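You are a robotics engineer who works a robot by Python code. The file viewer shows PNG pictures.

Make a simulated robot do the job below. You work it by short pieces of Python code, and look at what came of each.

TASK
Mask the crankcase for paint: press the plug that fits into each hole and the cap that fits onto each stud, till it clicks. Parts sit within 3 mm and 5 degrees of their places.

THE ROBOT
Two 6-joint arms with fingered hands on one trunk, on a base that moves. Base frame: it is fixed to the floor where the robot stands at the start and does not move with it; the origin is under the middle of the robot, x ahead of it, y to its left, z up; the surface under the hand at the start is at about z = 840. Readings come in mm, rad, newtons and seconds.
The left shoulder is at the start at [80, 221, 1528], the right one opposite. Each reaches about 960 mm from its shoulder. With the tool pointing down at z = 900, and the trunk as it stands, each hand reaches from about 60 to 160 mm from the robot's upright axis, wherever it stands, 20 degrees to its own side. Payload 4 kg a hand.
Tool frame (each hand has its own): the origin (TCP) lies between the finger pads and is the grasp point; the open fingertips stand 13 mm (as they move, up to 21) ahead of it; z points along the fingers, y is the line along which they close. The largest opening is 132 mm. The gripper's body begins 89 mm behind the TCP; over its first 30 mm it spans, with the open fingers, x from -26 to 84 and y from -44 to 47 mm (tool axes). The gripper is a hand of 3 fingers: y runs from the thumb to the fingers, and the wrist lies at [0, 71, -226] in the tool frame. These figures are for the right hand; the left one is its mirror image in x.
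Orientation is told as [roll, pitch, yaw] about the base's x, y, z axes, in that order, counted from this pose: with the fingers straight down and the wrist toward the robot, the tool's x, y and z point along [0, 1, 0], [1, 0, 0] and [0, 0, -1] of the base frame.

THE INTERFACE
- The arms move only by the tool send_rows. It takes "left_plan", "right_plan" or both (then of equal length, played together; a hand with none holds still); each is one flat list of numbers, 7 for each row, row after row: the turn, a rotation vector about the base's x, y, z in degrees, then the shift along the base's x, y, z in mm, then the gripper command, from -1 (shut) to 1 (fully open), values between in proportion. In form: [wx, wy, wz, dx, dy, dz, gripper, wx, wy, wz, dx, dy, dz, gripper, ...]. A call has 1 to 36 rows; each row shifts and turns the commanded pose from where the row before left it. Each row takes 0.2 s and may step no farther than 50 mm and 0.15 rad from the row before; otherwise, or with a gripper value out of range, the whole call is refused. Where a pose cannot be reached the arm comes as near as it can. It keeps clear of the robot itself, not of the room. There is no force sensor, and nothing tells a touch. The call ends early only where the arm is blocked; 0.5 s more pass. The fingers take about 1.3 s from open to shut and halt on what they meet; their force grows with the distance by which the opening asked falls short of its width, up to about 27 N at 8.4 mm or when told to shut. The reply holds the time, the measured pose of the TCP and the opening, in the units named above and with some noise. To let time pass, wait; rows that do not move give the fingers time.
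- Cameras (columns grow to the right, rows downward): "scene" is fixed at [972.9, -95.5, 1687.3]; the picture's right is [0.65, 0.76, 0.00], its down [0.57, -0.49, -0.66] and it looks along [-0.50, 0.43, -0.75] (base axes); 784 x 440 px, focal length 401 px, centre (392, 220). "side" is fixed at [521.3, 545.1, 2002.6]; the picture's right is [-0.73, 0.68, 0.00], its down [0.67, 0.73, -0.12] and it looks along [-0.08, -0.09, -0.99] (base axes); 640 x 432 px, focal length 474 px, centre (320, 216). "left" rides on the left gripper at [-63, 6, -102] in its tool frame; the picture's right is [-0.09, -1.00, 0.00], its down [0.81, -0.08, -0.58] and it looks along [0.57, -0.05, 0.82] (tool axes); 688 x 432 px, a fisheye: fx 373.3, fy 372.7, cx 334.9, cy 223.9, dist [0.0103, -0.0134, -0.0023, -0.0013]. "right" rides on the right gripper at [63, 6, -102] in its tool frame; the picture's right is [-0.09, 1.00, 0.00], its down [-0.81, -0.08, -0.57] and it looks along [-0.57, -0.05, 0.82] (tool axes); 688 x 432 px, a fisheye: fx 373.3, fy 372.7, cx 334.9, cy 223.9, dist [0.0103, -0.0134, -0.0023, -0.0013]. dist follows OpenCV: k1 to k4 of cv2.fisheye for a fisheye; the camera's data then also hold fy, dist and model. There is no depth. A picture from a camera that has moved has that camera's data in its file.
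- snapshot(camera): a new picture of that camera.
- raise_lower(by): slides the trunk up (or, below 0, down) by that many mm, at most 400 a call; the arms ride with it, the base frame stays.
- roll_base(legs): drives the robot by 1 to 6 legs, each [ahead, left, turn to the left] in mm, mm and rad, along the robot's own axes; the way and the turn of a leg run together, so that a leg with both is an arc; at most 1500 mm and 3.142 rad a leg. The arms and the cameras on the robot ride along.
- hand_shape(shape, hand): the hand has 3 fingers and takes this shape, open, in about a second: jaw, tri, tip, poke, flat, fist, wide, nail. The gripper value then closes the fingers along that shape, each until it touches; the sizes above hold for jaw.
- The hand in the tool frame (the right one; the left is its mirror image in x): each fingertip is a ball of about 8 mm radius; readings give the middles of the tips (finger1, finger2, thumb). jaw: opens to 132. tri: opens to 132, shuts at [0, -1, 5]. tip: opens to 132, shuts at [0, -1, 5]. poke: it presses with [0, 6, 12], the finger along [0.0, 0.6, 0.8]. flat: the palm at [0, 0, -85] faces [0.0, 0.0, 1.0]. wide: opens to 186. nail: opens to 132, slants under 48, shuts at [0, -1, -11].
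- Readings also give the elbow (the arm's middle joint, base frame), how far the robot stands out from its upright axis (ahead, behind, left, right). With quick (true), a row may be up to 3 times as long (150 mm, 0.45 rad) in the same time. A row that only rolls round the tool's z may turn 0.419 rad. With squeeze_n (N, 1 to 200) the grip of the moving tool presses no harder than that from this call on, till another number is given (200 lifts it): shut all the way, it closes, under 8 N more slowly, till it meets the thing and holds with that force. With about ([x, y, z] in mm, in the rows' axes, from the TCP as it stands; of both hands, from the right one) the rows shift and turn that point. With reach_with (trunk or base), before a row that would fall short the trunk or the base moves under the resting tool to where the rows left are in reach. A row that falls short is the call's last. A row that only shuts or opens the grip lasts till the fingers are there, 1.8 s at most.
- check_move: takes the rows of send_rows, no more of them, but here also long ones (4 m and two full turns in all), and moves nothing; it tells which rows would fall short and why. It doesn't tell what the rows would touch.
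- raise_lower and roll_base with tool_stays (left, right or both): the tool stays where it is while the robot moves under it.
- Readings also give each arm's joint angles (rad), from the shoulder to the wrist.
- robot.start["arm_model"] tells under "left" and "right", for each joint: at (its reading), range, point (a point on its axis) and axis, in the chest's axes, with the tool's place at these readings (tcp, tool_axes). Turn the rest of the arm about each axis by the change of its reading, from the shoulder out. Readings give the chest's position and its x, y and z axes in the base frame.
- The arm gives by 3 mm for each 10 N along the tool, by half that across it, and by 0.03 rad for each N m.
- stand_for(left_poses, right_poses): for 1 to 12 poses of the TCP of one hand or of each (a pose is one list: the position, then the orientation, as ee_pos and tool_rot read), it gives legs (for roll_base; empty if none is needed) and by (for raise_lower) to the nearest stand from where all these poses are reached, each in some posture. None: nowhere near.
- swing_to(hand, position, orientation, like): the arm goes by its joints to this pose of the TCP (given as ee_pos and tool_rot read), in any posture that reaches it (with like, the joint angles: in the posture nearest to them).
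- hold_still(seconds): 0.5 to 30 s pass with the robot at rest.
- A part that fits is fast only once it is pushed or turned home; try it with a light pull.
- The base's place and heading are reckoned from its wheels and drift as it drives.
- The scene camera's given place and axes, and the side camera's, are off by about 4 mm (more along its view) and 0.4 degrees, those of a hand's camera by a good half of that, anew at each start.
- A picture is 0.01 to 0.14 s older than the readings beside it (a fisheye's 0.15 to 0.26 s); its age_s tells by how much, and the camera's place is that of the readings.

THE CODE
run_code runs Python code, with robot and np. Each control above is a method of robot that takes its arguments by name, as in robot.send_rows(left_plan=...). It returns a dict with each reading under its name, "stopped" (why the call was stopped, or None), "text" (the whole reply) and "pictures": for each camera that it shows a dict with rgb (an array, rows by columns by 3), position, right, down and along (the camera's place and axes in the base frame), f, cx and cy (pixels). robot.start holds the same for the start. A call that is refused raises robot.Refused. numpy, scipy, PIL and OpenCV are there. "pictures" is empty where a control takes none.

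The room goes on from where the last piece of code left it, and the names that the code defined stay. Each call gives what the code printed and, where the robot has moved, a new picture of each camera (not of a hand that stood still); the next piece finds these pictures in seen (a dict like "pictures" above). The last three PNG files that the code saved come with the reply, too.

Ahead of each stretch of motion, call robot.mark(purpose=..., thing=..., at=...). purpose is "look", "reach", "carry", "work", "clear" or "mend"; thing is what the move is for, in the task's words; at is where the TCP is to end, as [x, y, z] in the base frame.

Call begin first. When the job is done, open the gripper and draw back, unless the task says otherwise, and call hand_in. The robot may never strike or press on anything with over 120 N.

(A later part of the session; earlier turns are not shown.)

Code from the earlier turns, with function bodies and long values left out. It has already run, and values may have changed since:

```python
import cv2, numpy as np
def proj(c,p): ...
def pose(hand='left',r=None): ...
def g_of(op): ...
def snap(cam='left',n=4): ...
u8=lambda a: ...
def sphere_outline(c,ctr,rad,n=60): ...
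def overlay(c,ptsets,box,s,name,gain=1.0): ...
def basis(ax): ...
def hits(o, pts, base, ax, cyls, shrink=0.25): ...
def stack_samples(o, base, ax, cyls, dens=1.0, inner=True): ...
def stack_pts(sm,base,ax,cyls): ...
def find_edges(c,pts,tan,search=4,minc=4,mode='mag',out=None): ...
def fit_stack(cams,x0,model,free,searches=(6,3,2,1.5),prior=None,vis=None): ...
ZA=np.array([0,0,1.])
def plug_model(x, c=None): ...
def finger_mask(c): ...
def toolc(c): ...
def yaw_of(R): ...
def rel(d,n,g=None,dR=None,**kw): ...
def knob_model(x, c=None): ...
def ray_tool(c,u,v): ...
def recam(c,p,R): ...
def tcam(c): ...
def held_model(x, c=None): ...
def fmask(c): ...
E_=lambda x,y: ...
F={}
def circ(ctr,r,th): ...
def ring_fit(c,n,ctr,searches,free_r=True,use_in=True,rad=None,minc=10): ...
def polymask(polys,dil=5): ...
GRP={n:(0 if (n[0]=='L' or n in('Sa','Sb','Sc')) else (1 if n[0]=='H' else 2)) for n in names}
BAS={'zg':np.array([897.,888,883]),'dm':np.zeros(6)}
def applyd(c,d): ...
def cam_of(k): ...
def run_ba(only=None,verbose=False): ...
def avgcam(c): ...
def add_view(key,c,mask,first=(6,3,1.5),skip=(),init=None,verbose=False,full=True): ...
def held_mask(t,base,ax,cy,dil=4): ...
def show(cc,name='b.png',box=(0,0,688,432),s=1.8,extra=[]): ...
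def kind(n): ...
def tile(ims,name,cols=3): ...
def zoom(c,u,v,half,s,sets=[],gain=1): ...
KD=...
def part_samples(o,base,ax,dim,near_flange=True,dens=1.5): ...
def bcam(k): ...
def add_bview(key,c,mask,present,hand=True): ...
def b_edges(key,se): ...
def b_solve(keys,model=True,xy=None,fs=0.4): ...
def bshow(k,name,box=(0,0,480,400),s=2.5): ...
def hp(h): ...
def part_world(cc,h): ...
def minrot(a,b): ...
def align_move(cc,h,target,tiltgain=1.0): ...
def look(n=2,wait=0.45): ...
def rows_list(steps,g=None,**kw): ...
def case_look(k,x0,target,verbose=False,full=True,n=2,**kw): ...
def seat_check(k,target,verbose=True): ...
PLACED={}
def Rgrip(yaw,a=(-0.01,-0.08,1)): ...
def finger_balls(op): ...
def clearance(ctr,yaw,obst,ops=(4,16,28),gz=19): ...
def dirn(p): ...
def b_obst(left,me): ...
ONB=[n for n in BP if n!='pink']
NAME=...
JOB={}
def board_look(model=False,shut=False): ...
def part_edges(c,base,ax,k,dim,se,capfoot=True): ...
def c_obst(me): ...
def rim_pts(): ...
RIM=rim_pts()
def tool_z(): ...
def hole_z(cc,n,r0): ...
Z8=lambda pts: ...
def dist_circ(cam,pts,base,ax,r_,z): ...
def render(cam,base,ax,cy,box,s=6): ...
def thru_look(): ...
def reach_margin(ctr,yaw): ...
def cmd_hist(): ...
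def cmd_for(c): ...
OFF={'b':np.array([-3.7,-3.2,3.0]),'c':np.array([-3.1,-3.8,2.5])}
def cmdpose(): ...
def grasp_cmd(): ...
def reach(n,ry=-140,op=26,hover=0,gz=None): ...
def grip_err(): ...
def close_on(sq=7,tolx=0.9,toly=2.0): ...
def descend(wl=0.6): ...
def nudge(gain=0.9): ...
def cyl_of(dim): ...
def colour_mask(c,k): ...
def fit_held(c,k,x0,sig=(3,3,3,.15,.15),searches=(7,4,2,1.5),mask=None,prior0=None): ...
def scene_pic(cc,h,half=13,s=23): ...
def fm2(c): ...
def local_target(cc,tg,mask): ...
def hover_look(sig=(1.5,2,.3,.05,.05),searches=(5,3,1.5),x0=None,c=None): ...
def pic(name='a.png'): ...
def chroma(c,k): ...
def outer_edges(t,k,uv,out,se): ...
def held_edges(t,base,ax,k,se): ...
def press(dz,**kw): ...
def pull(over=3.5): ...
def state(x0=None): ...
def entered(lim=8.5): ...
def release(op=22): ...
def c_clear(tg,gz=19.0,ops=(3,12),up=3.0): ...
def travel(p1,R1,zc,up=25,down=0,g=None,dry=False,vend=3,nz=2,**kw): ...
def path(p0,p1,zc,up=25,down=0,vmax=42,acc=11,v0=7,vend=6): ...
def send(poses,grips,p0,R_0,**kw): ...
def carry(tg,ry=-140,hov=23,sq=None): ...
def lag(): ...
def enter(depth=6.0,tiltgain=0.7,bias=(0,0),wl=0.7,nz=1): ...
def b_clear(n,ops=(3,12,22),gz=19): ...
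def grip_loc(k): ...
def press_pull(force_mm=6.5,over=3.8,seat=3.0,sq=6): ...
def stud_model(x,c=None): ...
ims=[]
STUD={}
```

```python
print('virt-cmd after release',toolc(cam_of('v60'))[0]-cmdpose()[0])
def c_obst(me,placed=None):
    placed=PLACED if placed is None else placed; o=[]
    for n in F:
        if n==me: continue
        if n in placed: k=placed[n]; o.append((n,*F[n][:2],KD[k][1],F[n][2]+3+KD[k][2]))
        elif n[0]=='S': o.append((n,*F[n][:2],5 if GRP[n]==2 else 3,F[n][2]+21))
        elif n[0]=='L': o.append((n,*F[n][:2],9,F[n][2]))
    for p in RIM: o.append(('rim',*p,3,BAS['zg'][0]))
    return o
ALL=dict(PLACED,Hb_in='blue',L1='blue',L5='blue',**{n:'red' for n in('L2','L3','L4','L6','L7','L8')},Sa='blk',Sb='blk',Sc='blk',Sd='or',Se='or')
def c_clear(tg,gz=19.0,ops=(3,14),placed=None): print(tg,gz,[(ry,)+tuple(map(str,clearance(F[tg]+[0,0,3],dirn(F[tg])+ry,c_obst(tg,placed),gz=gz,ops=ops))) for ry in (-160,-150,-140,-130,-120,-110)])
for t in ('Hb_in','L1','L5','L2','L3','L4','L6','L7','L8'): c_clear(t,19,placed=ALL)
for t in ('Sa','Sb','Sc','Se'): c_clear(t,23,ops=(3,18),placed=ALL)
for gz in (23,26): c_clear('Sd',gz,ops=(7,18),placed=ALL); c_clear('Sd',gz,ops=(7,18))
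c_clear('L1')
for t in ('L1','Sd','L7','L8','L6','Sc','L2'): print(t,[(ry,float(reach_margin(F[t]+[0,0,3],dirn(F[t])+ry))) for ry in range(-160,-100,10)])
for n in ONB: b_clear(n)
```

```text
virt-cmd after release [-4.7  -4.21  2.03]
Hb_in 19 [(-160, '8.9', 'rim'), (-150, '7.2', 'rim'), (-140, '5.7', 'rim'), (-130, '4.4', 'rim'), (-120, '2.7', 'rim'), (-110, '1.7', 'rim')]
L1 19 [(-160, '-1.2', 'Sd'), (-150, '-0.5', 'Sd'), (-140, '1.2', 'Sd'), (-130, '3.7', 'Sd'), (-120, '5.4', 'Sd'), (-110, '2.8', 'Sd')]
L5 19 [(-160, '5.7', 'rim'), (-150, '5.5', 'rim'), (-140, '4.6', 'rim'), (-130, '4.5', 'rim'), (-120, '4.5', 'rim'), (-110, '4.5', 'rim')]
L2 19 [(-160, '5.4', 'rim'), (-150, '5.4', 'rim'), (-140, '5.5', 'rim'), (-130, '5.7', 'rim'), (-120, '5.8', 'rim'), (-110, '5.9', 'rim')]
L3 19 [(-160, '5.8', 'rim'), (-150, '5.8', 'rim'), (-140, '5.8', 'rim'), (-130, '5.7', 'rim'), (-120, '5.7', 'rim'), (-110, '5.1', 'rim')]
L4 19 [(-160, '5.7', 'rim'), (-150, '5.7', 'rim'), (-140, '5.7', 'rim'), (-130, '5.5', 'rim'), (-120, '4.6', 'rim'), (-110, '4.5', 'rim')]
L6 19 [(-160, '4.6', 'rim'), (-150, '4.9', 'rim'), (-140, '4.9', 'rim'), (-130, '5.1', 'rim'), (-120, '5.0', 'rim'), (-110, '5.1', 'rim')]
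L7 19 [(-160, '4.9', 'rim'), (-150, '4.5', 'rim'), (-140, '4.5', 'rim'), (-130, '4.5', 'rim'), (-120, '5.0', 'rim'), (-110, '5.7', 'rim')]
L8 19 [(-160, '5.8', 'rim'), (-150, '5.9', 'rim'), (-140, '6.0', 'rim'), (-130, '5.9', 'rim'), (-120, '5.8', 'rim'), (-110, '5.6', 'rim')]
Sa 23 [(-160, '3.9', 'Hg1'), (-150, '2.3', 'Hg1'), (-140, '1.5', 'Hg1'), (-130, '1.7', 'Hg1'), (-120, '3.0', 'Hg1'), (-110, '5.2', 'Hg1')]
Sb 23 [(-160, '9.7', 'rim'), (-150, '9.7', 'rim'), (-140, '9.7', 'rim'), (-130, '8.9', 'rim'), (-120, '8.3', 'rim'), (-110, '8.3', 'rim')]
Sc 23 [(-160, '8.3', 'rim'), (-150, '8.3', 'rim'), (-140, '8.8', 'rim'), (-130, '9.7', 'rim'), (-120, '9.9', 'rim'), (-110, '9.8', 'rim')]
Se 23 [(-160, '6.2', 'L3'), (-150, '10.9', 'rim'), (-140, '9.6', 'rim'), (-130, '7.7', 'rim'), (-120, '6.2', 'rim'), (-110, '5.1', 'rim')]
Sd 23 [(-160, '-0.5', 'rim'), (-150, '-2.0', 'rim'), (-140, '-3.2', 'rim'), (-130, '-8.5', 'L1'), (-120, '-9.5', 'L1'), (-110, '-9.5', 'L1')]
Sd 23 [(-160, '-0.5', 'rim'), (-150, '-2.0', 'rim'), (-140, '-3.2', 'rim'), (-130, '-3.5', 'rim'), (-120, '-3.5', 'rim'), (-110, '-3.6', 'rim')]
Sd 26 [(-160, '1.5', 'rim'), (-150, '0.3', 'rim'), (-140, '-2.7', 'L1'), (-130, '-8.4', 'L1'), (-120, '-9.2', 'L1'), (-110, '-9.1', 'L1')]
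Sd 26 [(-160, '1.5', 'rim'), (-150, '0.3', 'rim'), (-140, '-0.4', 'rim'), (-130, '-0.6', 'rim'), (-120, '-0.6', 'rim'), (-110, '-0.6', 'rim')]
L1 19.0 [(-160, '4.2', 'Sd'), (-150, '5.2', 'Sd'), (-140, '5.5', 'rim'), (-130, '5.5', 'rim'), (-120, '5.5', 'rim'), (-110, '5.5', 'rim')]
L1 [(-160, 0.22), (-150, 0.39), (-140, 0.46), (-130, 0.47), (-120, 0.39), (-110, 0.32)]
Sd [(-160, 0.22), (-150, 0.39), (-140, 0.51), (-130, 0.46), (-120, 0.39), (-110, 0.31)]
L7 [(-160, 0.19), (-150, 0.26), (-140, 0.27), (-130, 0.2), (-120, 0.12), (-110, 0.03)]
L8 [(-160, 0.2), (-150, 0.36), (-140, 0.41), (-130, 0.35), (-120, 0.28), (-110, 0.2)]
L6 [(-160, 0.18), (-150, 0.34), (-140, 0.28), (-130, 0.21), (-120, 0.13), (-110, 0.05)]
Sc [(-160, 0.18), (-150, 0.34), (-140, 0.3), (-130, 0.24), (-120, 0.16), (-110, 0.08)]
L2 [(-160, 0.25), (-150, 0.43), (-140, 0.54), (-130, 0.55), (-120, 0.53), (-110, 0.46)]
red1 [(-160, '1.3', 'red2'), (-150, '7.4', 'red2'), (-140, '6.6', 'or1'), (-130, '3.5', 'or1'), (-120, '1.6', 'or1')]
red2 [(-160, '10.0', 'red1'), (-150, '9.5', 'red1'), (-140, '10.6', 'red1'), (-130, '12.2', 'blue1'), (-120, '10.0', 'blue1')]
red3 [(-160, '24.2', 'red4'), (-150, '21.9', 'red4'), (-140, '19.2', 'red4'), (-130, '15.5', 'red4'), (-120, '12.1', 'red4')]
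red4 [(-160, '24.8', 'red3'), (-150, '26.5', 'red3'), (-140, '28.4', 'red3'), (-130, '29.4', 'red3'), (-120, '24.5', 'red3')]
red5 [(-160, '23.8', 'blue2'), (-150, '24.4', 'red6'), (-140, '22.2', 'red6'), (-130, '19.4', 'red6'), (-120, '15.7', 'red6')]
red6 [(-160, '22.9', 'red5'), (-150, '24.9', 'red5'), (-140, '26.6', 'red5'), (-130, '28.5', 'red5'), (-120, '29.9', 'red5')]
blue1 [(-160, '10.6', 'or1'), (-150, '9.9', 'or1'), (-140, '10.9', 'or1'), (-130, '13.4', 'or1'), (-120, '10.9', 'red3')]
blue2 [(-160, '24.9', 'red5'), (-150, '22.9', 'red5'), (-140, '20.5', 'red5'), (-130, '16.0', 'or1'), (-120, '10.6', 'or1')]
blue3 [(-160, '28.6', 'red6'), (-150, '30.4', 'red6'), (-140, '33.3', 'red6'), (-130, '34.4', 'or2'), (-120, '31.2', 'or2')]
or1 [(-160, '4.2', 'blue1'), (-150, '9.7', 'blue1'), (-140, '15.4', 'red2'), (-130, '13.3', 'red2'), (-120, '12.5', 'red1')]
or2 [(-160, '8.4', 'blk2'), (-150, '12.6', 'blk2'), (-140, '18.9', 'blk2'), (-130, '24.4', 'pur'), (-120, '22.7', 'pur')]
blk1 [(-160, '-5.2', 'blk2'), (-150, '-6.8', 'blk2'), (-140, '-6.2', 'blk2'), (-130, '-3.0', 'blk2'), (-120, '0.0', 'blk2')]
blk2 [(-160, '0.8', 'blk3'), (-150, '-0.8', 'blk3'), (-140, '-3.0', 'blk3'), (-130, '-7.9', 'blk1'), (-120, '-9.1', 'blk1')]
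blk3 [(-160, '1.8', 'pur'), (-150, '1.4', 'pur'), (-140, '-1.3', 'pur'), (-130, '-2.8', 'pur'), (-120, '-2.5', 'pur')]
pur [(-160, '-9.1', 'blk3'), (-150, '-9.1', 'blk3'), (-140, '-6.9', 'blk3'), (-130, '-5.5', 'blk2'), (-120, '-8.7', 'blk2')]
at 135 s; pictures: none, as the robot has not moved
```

```python
def release(op=20):
    robot.mark(purpose="clear",thing=NAME[JOB['k']],at=np.round(pose()[0]+[0,0,3],0).tolist())
    r=rows_list([[0,0,0,0,0,0,g_of(op)]]); z=pose()[0][2]-JOB['zq']
    ONB.remove(JOB['n']); cc,pts=seat_check(JOB['k'],JOB['tg']); show(cc,'b.png',box=(260,110,410,245),s=4,extra=[pts])
    print('sprang up by reading %.1f, by picture %.1f'%(z,toolc(cc)[0][2]-JOB['pq'][2]),'open',r['left_opening'])
def press_pull(force_mm=6.5,over=4.0,seat=3.0,sq=6):
    cc=cam_of(JOB['ck']); w,ax=part_world(cc,JOB['h']); pa=toolc(cc)[0]; left=w[2]-JOB['T'][2]-seat
    z0=min(pa[2]-cmdpose()[0][2],2.6); l0=pa[2]-cmdpose()[0][2]-z0
    robot.mark(purpose="work",thing=NAME[JOB['k']],at=np.round(pose()[0]-[0,0,left],0).tolist())
    dz=left+force_mm-l0; n=max(2,int(np.ceil(dz/3.2))); r=rows_list([[0,0,-dz/n]]*n+[[0,0,0]],squeeze_n=sq)
    pb,cb=tool_z(); lg=pb[2]-cmdpose()[0][2]-z0; JOB['zp']=pose()[0][2]
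    print('PRESS to go was %.1f, hand moved'%left,pb-pa,'lag %.1f'%lg,r['stopped'],r['left_opening'],r['left_fingertips'])
    dz=lg+over; n=max(2,int(np.ceil(dz/4))); r=rows_list([[0,0,dz/n]]*n+[[0,0,0]]); JOB['zq']=pose()[0][2]
    pc,cq=tool_z(); JOB['pq']=pc; print('PULL hand moved',pc-pb,'by reading %.1f'%(JOB['zq']-JOB['zp']),'lag %.1f'%(pc[2]-cmdpose()[0][2]-z0),r['stopped'],r['left_fingertips'])
    tile([zoom(c_,335,175,55,3.8,gain=1.3) for c_ in (cc,cb,cq)],'c.png',3)
    JOB['held']=(pc-pb)[2]<1.6 and (pb-pa)[2]<-(left-1.5)
    print('HELD' if JOB['held'] else 'CHECK')
    return JOB['held']
def pick(n,ry=-140,op=22,gz=None,sq=3.5):
    reach(n,ry,op=op,gz=gz); loc,e=grip_err()
    if abs(e[0])>0.9 or abs(e[1])>2.0 or e[2]>1.8 or e[2]<-2.5:
        if np.abs(e).max()>4: print('LARGE ERROR',e); return None
        nudge(0.9)
    return close_on(sq,tolx=1.1)
OFF['b']=np.array([-3.7,-2.8,1.6]); OFF['c']=np.array([-3.6,-4.2,2.0])
if pick('blue1',-135):
    carry('Hb_in',-150); cc,h=hover_look(sig=(1.5,2,.3,.035,.035)); pic('d.png')
```

```text
rows 20 reading-cmd [-2.68 -3.29  2.8 ] None
b61 d [-0.56 -1.27  0.5   3.89  0.39 -0.65] med 0.23 ['red2', 'red3', 'red5', 'red6', 'blue1', 'blue2', 'or1', 'or2', 'blk1', 'blk2', 'pur'] part in hand frame [ -0.07   0.02 -20.46]
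virt-cmd [-3.74 -3.59  3.16]
grip error [-0.67  1.32 -1.46]
t 140.3 stopped None L [653.1, 286.6, 879.3] [-0.006, -0.082, -2.173] open 0.8 tips [[-12.4, 4.5, 5.2], [11.7, 8.1, 5.9], [-0.4, -9.2, 4.1]]
held [  1.33   0.06 -20.46] tilt [-0.59 -2.63] med 0.28 frac 0.35 sd [0.41 0.23 0.2 ] [1.14 0.82]
rows 22 reading-cmd [-3.51 -2.87  0.87] None
t 144.8 stopped None L [425.2, 673.4, 932.4] [-0.007, -0.069, -1.556] open 0.1 tips [[-11.9, 4.0, 5.7], [11.7, 8.1, 5.9], [-0.4, -9.2, 4.1]]
held [  1.    -0.23 -20.49] tilt [ 1.45 -3.5 ] med 0.41 frac 0.23 sd [0.54 0.28 0.29] [1.55 0.98]
v62 n 9 d [ 0.57 -1.76  0.88  2.14  1.89 -0.22] zg [900.05 892.34 888.04]
virt-cmd [-2.56 -3.85  1.1 ] local target [-0.   -0.13  0.  ] 59 part-target [ 0.68 -0.   22.08] lean [2.07 0.2 ] ['Hwhite', 'Hy2', 'Hg1', 'Hg2', 'L3', 'L4', 'L5', 'Sb', 'Se']
at 145 s; pictures: scene, left, side, a.png, d.png
```

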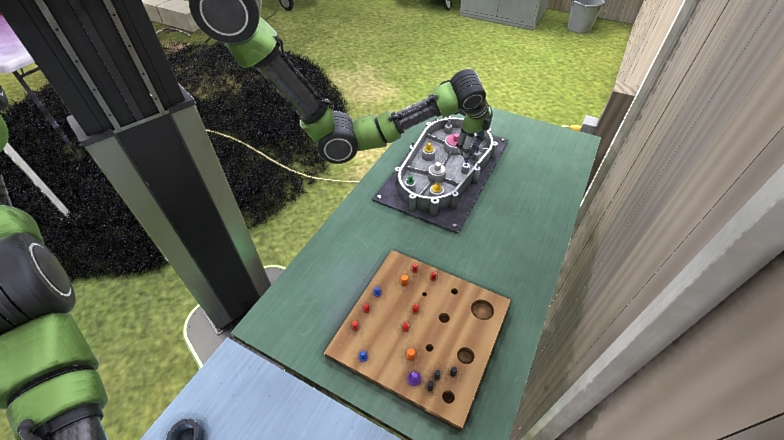

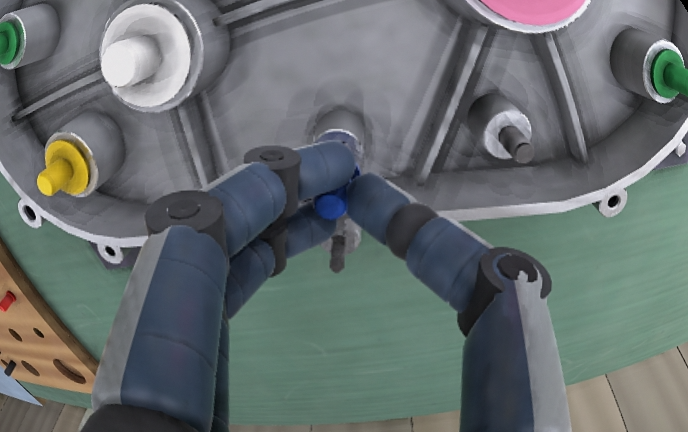

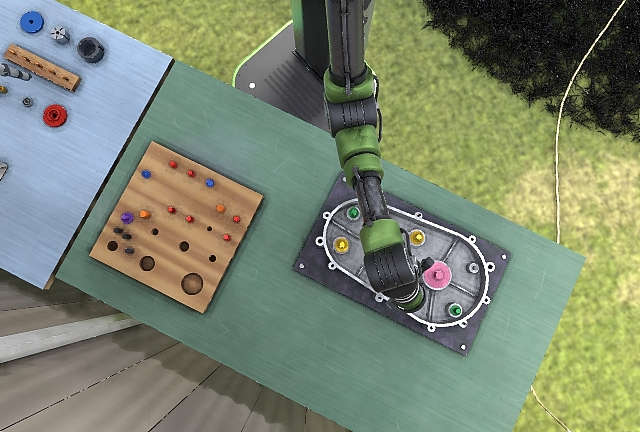

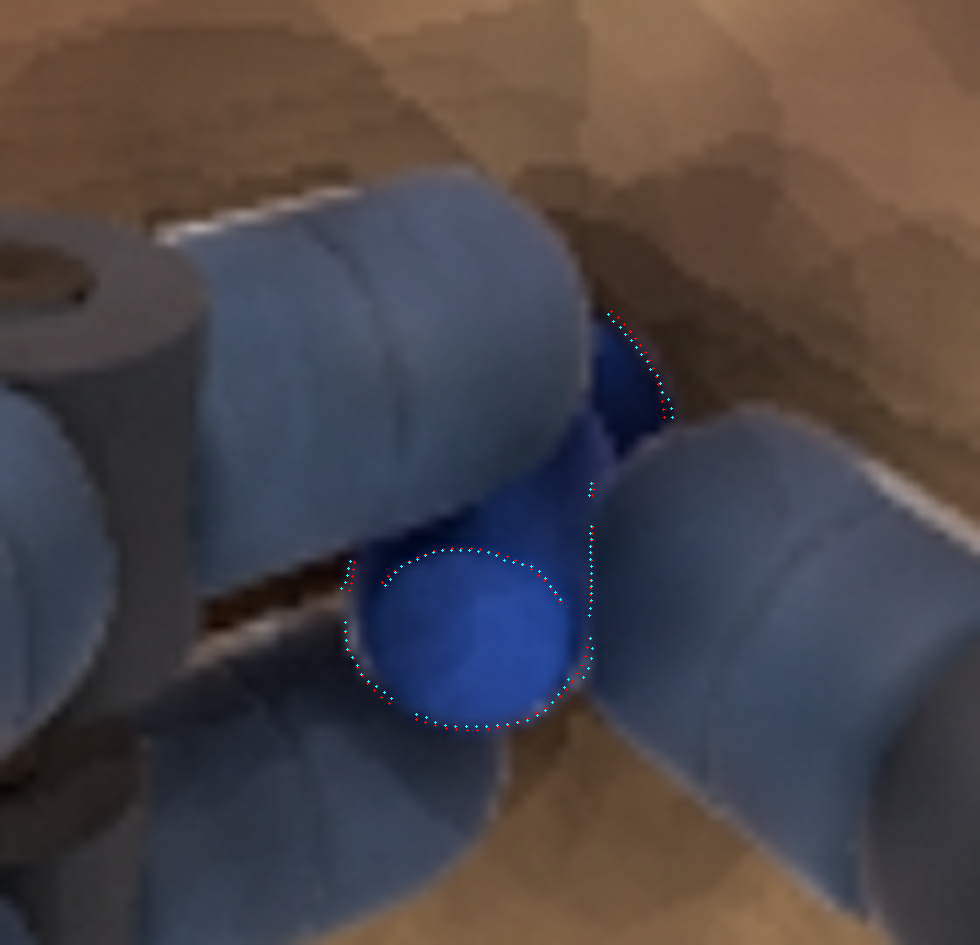

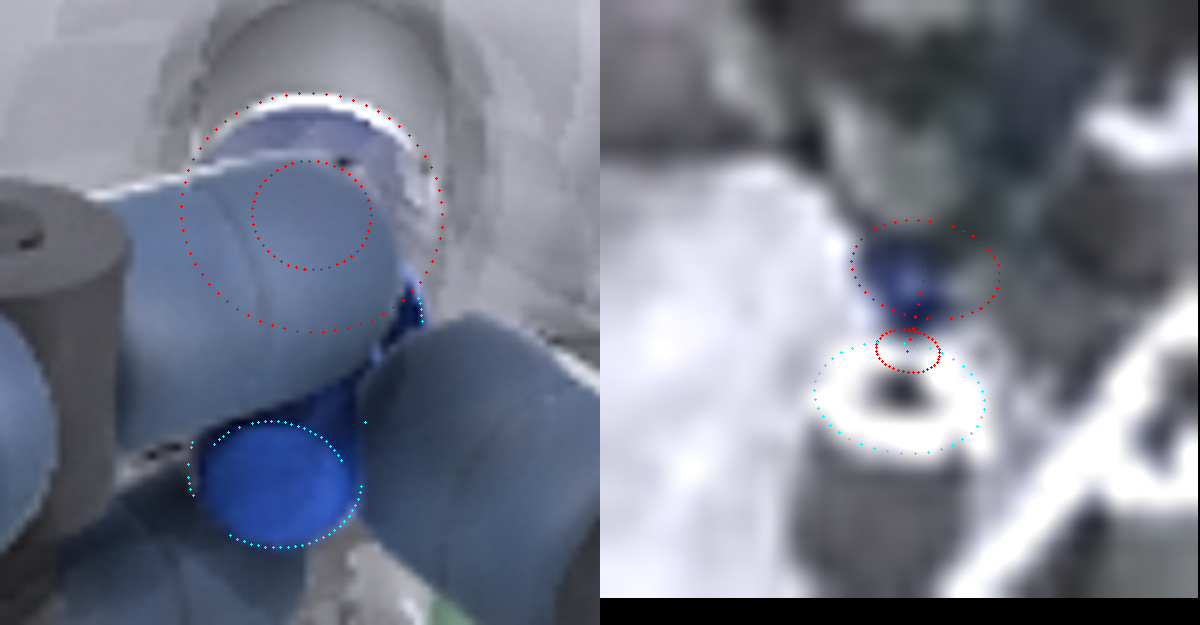

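```python
enter(tiltgain=0.5)
if entered(): press_pull()
```

```text
enter [ -0.37   0.11 -16.08] [ 0. -0.  0.]
lag 1.67 None open 0.1 [[-11.9, 4.0, 5.7], [11.7, 8.1, 5.9], [-0.4, -9.2, 4.1]]
held [  0.62  -0.32 -20.52] tilt [ 2.84 -3.39] med 0.28 frac 0.19 sd [0.52 0.29 0.29] [1.54 1.03]
v63 n 7 d [ 0.46 -1.41  0.49  2.8   0.66 -0.34] zg [900.1  892.39 888.08]
virt-cmd [-1.86 -3.82  3.17] local target [0.05 0.17 0.  ] 21 part-target [ 0.63 -0.32  8.01] lean [3.3  0.31] ['Hwhite', 'Hy2', 'Hg1', 'L3', 'L4', 'L5', 'Se']
v64 n 6 d [-0.43 -1.86 -0.    1.99  1.15 -1.14] zg [900.1  892.39 888.08]
PRESS to go was 5.0, hand moved [-0.79  0.49 -8.78] lag 2.7 None 0.5 [[-11.6, 2.0, 4.2], [12.5, 6.4, 4.3], [0.2, -9.2, 2.8]]
v65 n 6 d [-0.18 -1.74 -1.13  2.56  1.09 -0.62] zg [900.1  892.39 888.08]
PULL hand moved [-0.04 -0.24  0.77] by reading 2.3 lag -3.2 None [[-11.6, 2.0, 4.2], [12.5, 6.4, 4.3], [0.2, -9.2, 2.8]]
HELD
at 149 s; pictures: scene, left, side, a.png, c.png
```

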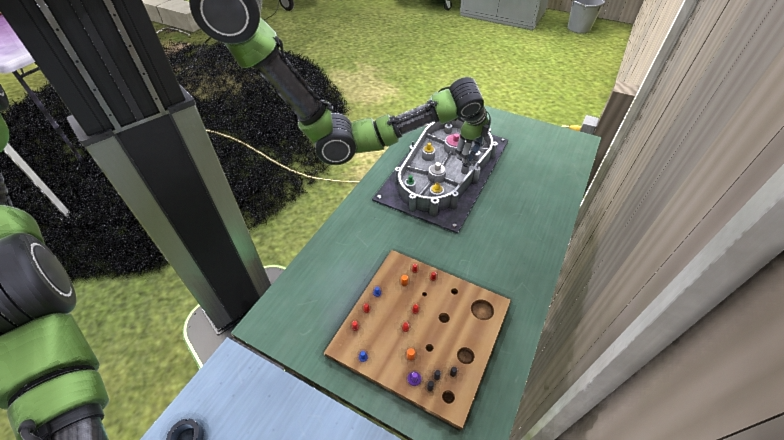

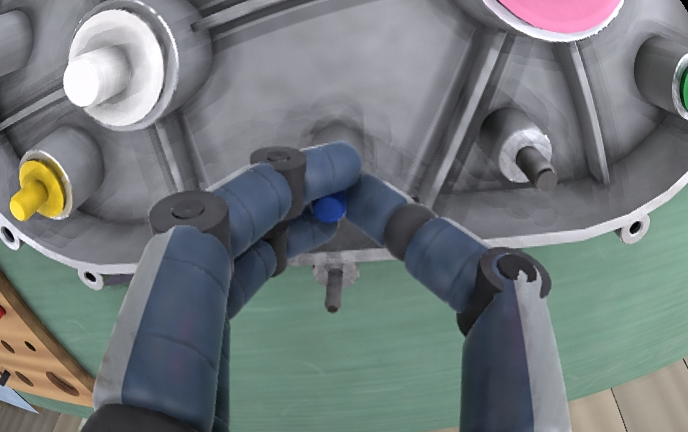

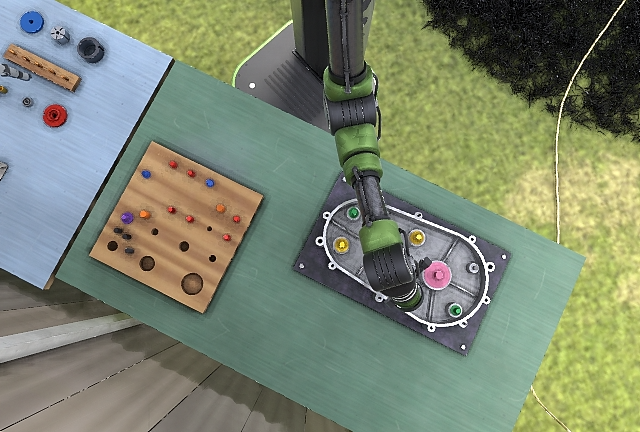

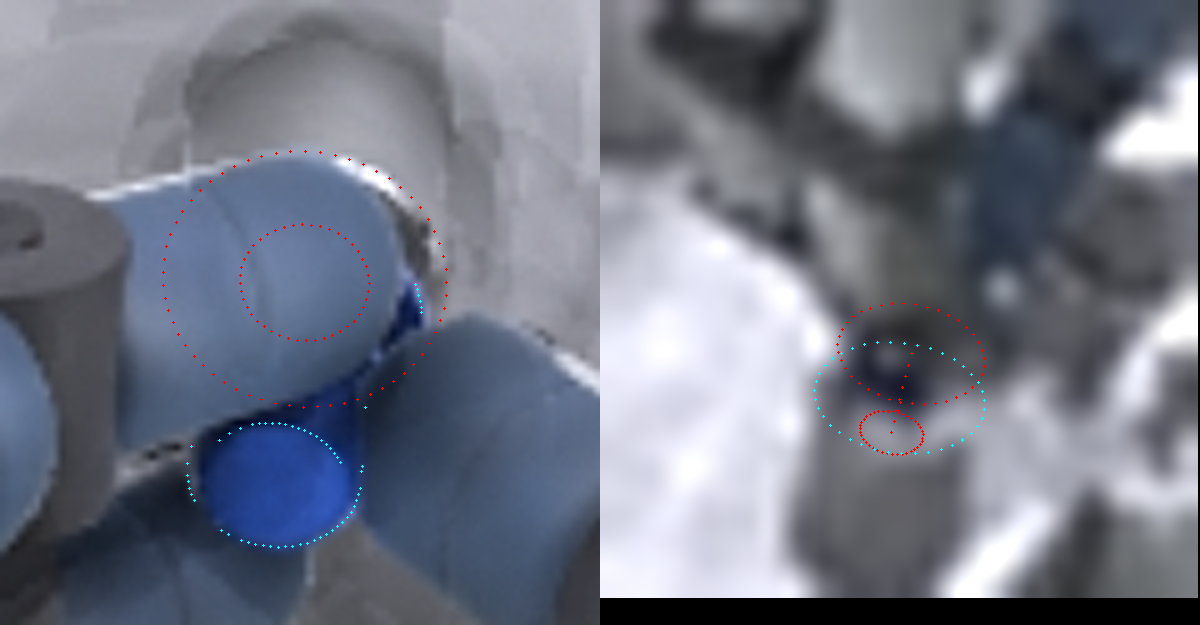

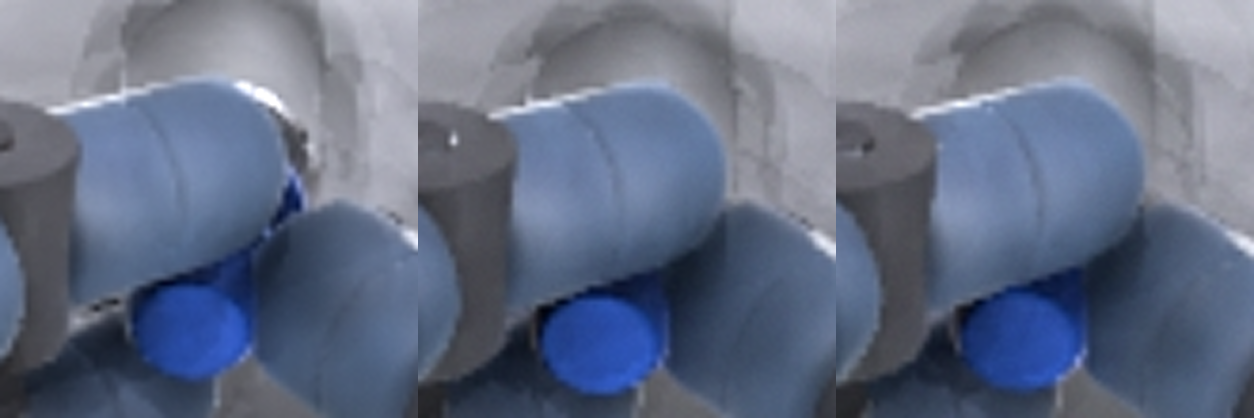

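```python
release(16)
def grip_loc(k):
    yb={'or':-1.5}.get(k,-1.8); gz={'or':22.5,'blk':22.5}.get(k,19.5)
    return np.array([0.9,yb+0.08*(gz-9),-gz])
OFF['b']=np.array([-3.7,-3.1,2.2]); OFF['c']=np.array([-3.6,-4.4,2.2])
if pick('blue2',-143):
    carry('L5',-145); cc,h=hover_look(sig=(1.5,2,.3,.03,.03)); pic('d.png')
```

```text
v66 n 7 d [-0.42 -1.73  0.9   1.4   1.48 -0.19] zg [900.06 892.33 888.03]
seated blue Hb_in offset [-3.17  0.21  4.79] lean [ 7.48 -0.2 ] med 0.21 69 168
sprang up by reading 0.1, by picture 2.4 open 18.1
rows 23 reading-cmd [-4.01 -4.59  2.67] None
b67 d [-1.11 -0.61  0.29  2.97  0.13 -0.61] med 0.24 ['red1', 'red2', 'red5', 'red6', 'blue2', 'blue3', 'or1', 'or2'] part in hand frame [ -0.21   0.46 -19.7 ]
virt-cmd [-4.52 -4.57  2.5 ]
nudge [0.37 1.56 0.  ]
b68 d [-1.44 -0.99  0.16  2.35 -0.3  -0.74] med 0.24 ['red1', 'red2', 'red5', 'red6', 'blue2', 'blue3', 'or1', 'or2'] part in hand frame [  2.06  -0.37 -20.02]
virt-cmd [-5.38 -3.65  2.79]
grip error [ 1.16  0.59 -0.52]
NOT CLOSING
at 155 s; pictures: scene, left, side, b.png
```

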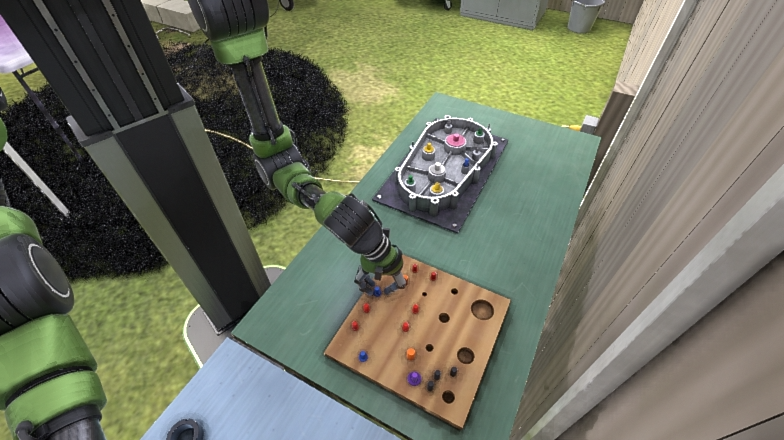

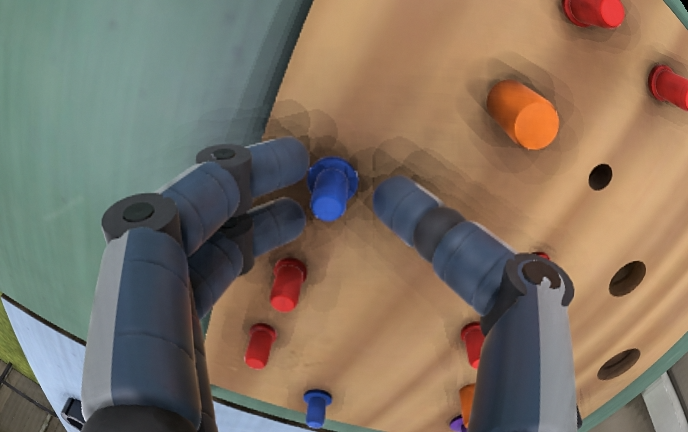

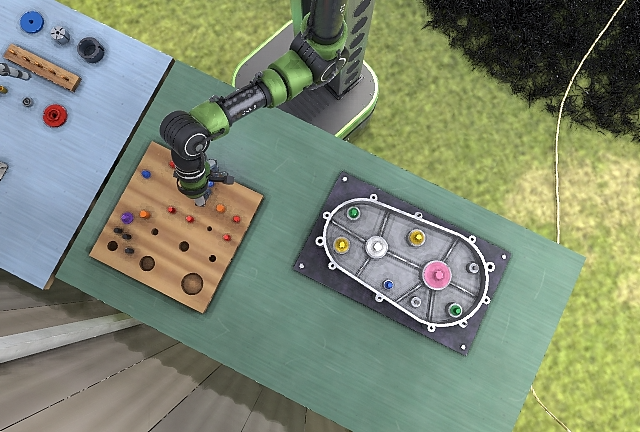

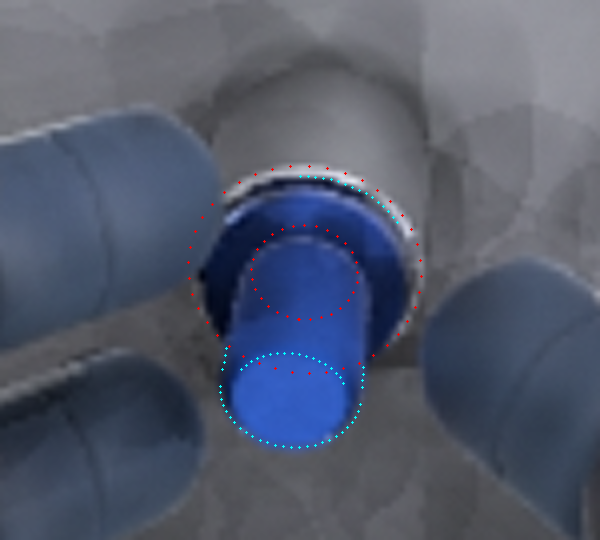

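```python
def pick(n,ry=-140,op=22,gz=None,sq=3.5):
    reach(n,ry,op=op,gz=gz); loc,e=grip_err()
    if abs(e[0]-0.1)>1.5 or abs(e[1])>2.3 or e[2]>1.8 or e[2]<-2.8:
        if np.abs(e).max()>4: print('LARGE ERROR',e); return None
        nudge(0.65)
    return close_on(sq,tolx=1.65,toly=2.3)
if close_on(3.5,tolx=1.5):
    carry('L5',-145); cc,h=hover_look(sig=(1.5,2,.3,.03,.03)); pic('d.png')
```

```text
grip error [ 1.16  0.59 -0.52]
t 157.0 stopped None L [577.9, 205.4, 879.2] [-0.009, -0.083, -2.475] open 0.0 tips [[-11.8, 6.9, 4.6], [11.9, 8.7, 6.5], [0.0, -8.2, 4.1]]
held [  1.25  -1.29 -20.06] tilt [ 0.05 -2.56] med 0.42 frac 0.31 sd [0.39 0.2  0.2 ] [1.11 0.75]
rows 19 reading-cmd [-2.98 -2.76  2.17] None
t 160.9 stopped None L [475.4, 494.1, 943.0] [-0.002, -0.069, -1.774] open 0.0 tips [[-11.7, 6.0, 4.1], [12.1, 10.4, 6.1], [0.1, -7.6, 4.1]]
held [  0.72  -2.27 -20.1 ] tilt [ 0.85 -3.55] med 0.47 frac 0.18 sd [0.47 0.29 0.3 ] [1.4  1.02]
v69 n 4 d [ 0.33 -1.19  0.23  1.21  0.42 -0.75] zg [900.09 892.33 888.06]
virt-cmd [-2.88 -4.05  2.53] local target [0.06 0.09 0.  ] 9 part-target [ 0.11 -0.68 23.33] lean [1.07 0.03] ['Hy2', 'L4', 'L6', 'Sb']
at 161 s; pictures: scene, left, side, a.png, d.png
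```

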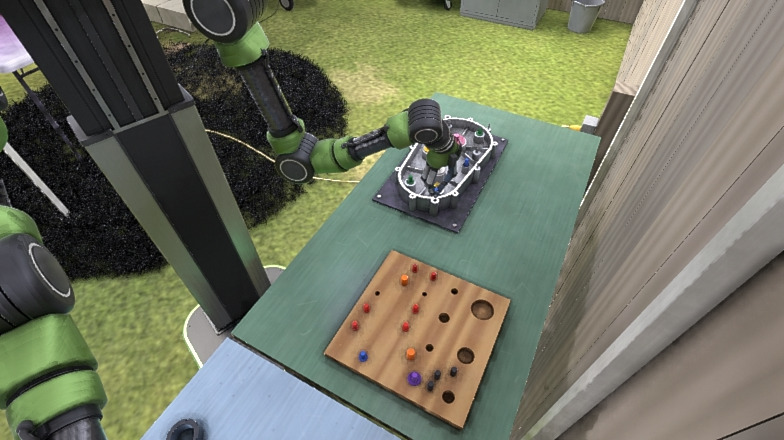

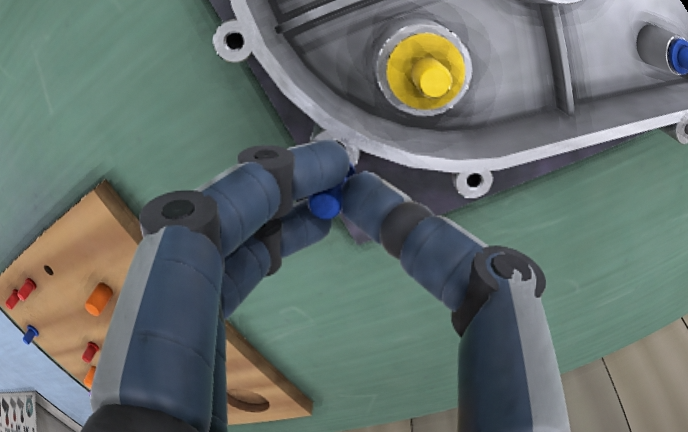

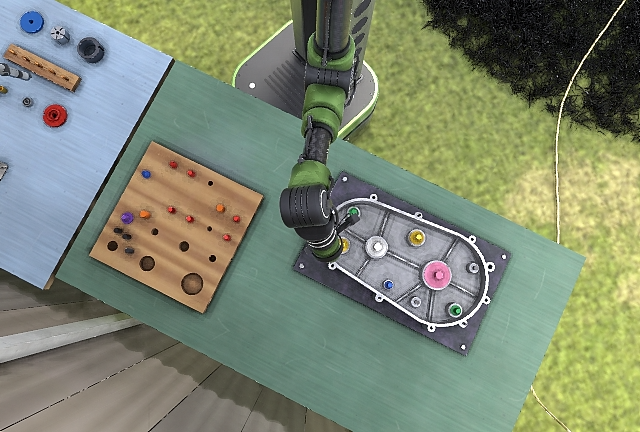

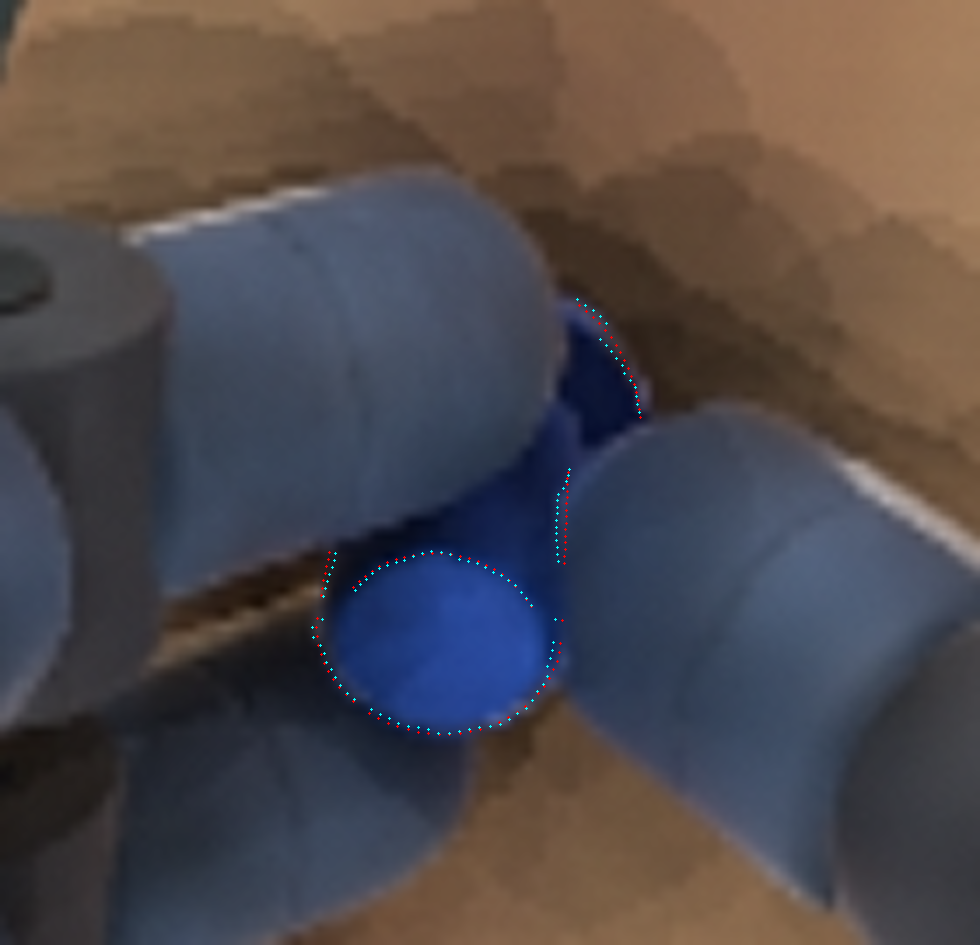

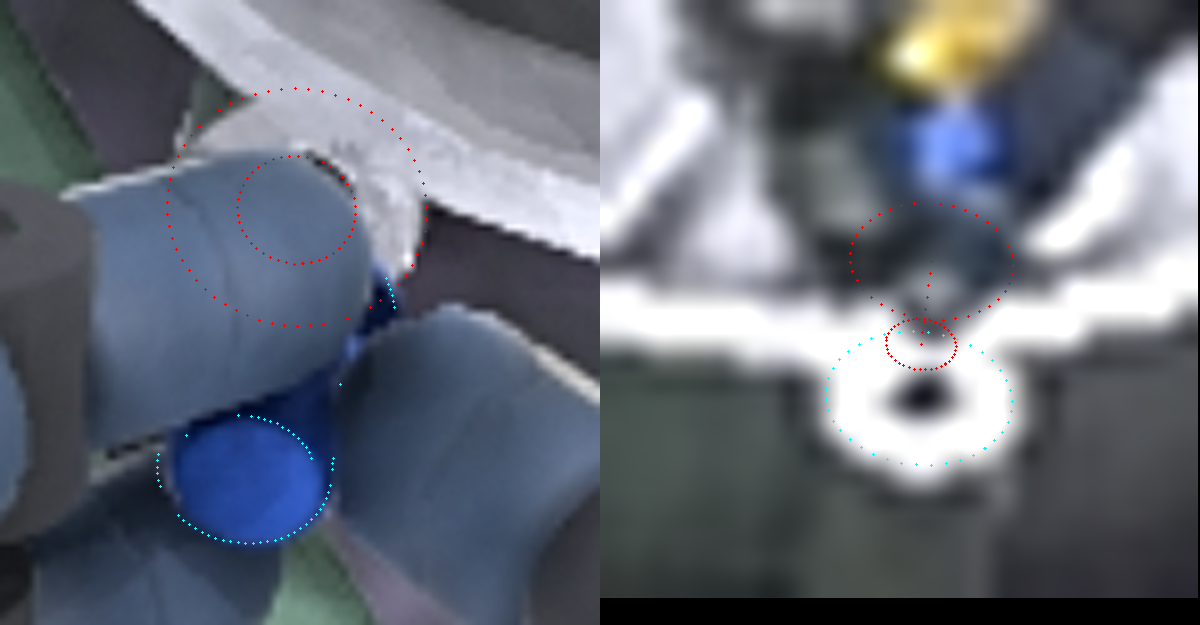

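```python
enter(tiltgain=0.5,bias=(-0.1,-0.2))
if entered(): press_pull()
```

```text
enter [  0.     0.59 -17.33] [ 0. -0.  0.]
lag -1.24 None open 0.0 [[-11.7, 6.0, 4.1], [12.1, 10.4, 6.1], [0.1, -7.6, 4.1]]
held [  0.77  -2.3  -20.1 ] tilt [ 1.09 -4.25] med 0.51 frac 0.17 sd [0.55 0.27 0.29] [1.71 1.2 ]
v70 n 3 d [ 0.29 -1.74  1.41  0.9   0.31 -0.4 ] zg [900.14 892.38 888.1 ]
virt-cmd [-2.9  -4.32  3.85] local target [0. 0. 0.] 0 part-target [ 0.23 -0.47  7.3 ] lean [ 1.21 -0.62] ['Hy2', 'L4', 'L6']
v71 n 3 d [-0.1  -1.19  0.95  1.85  0.73  0.17] zg [900.14 892.38 888.1 ]
PRESS to go was 4.3, hand moved [ 0.04  0.45 -6.45] lag 4.4 None 0.2 [[-12.3, 4.2, 4.0], [12.3, 9.1, 5.9], [0.7, -6.7, 3.6]]
v72 n 3 d [ 0.37 -1.12 -0.52  1.93  0.7   0.03] zg [900.14 892.38 888.1 ]
PULL hand moved [-0.08  0.18  0.74] by reading 2.4 lag -3.3 None [[-12.3, 4.2, 4.0], [11.6, 8.8, 5.7], [0.7, -6.7, 3.6]]
HELD
at 164 s; pictures: scene, left, side, a.png, c.png
```

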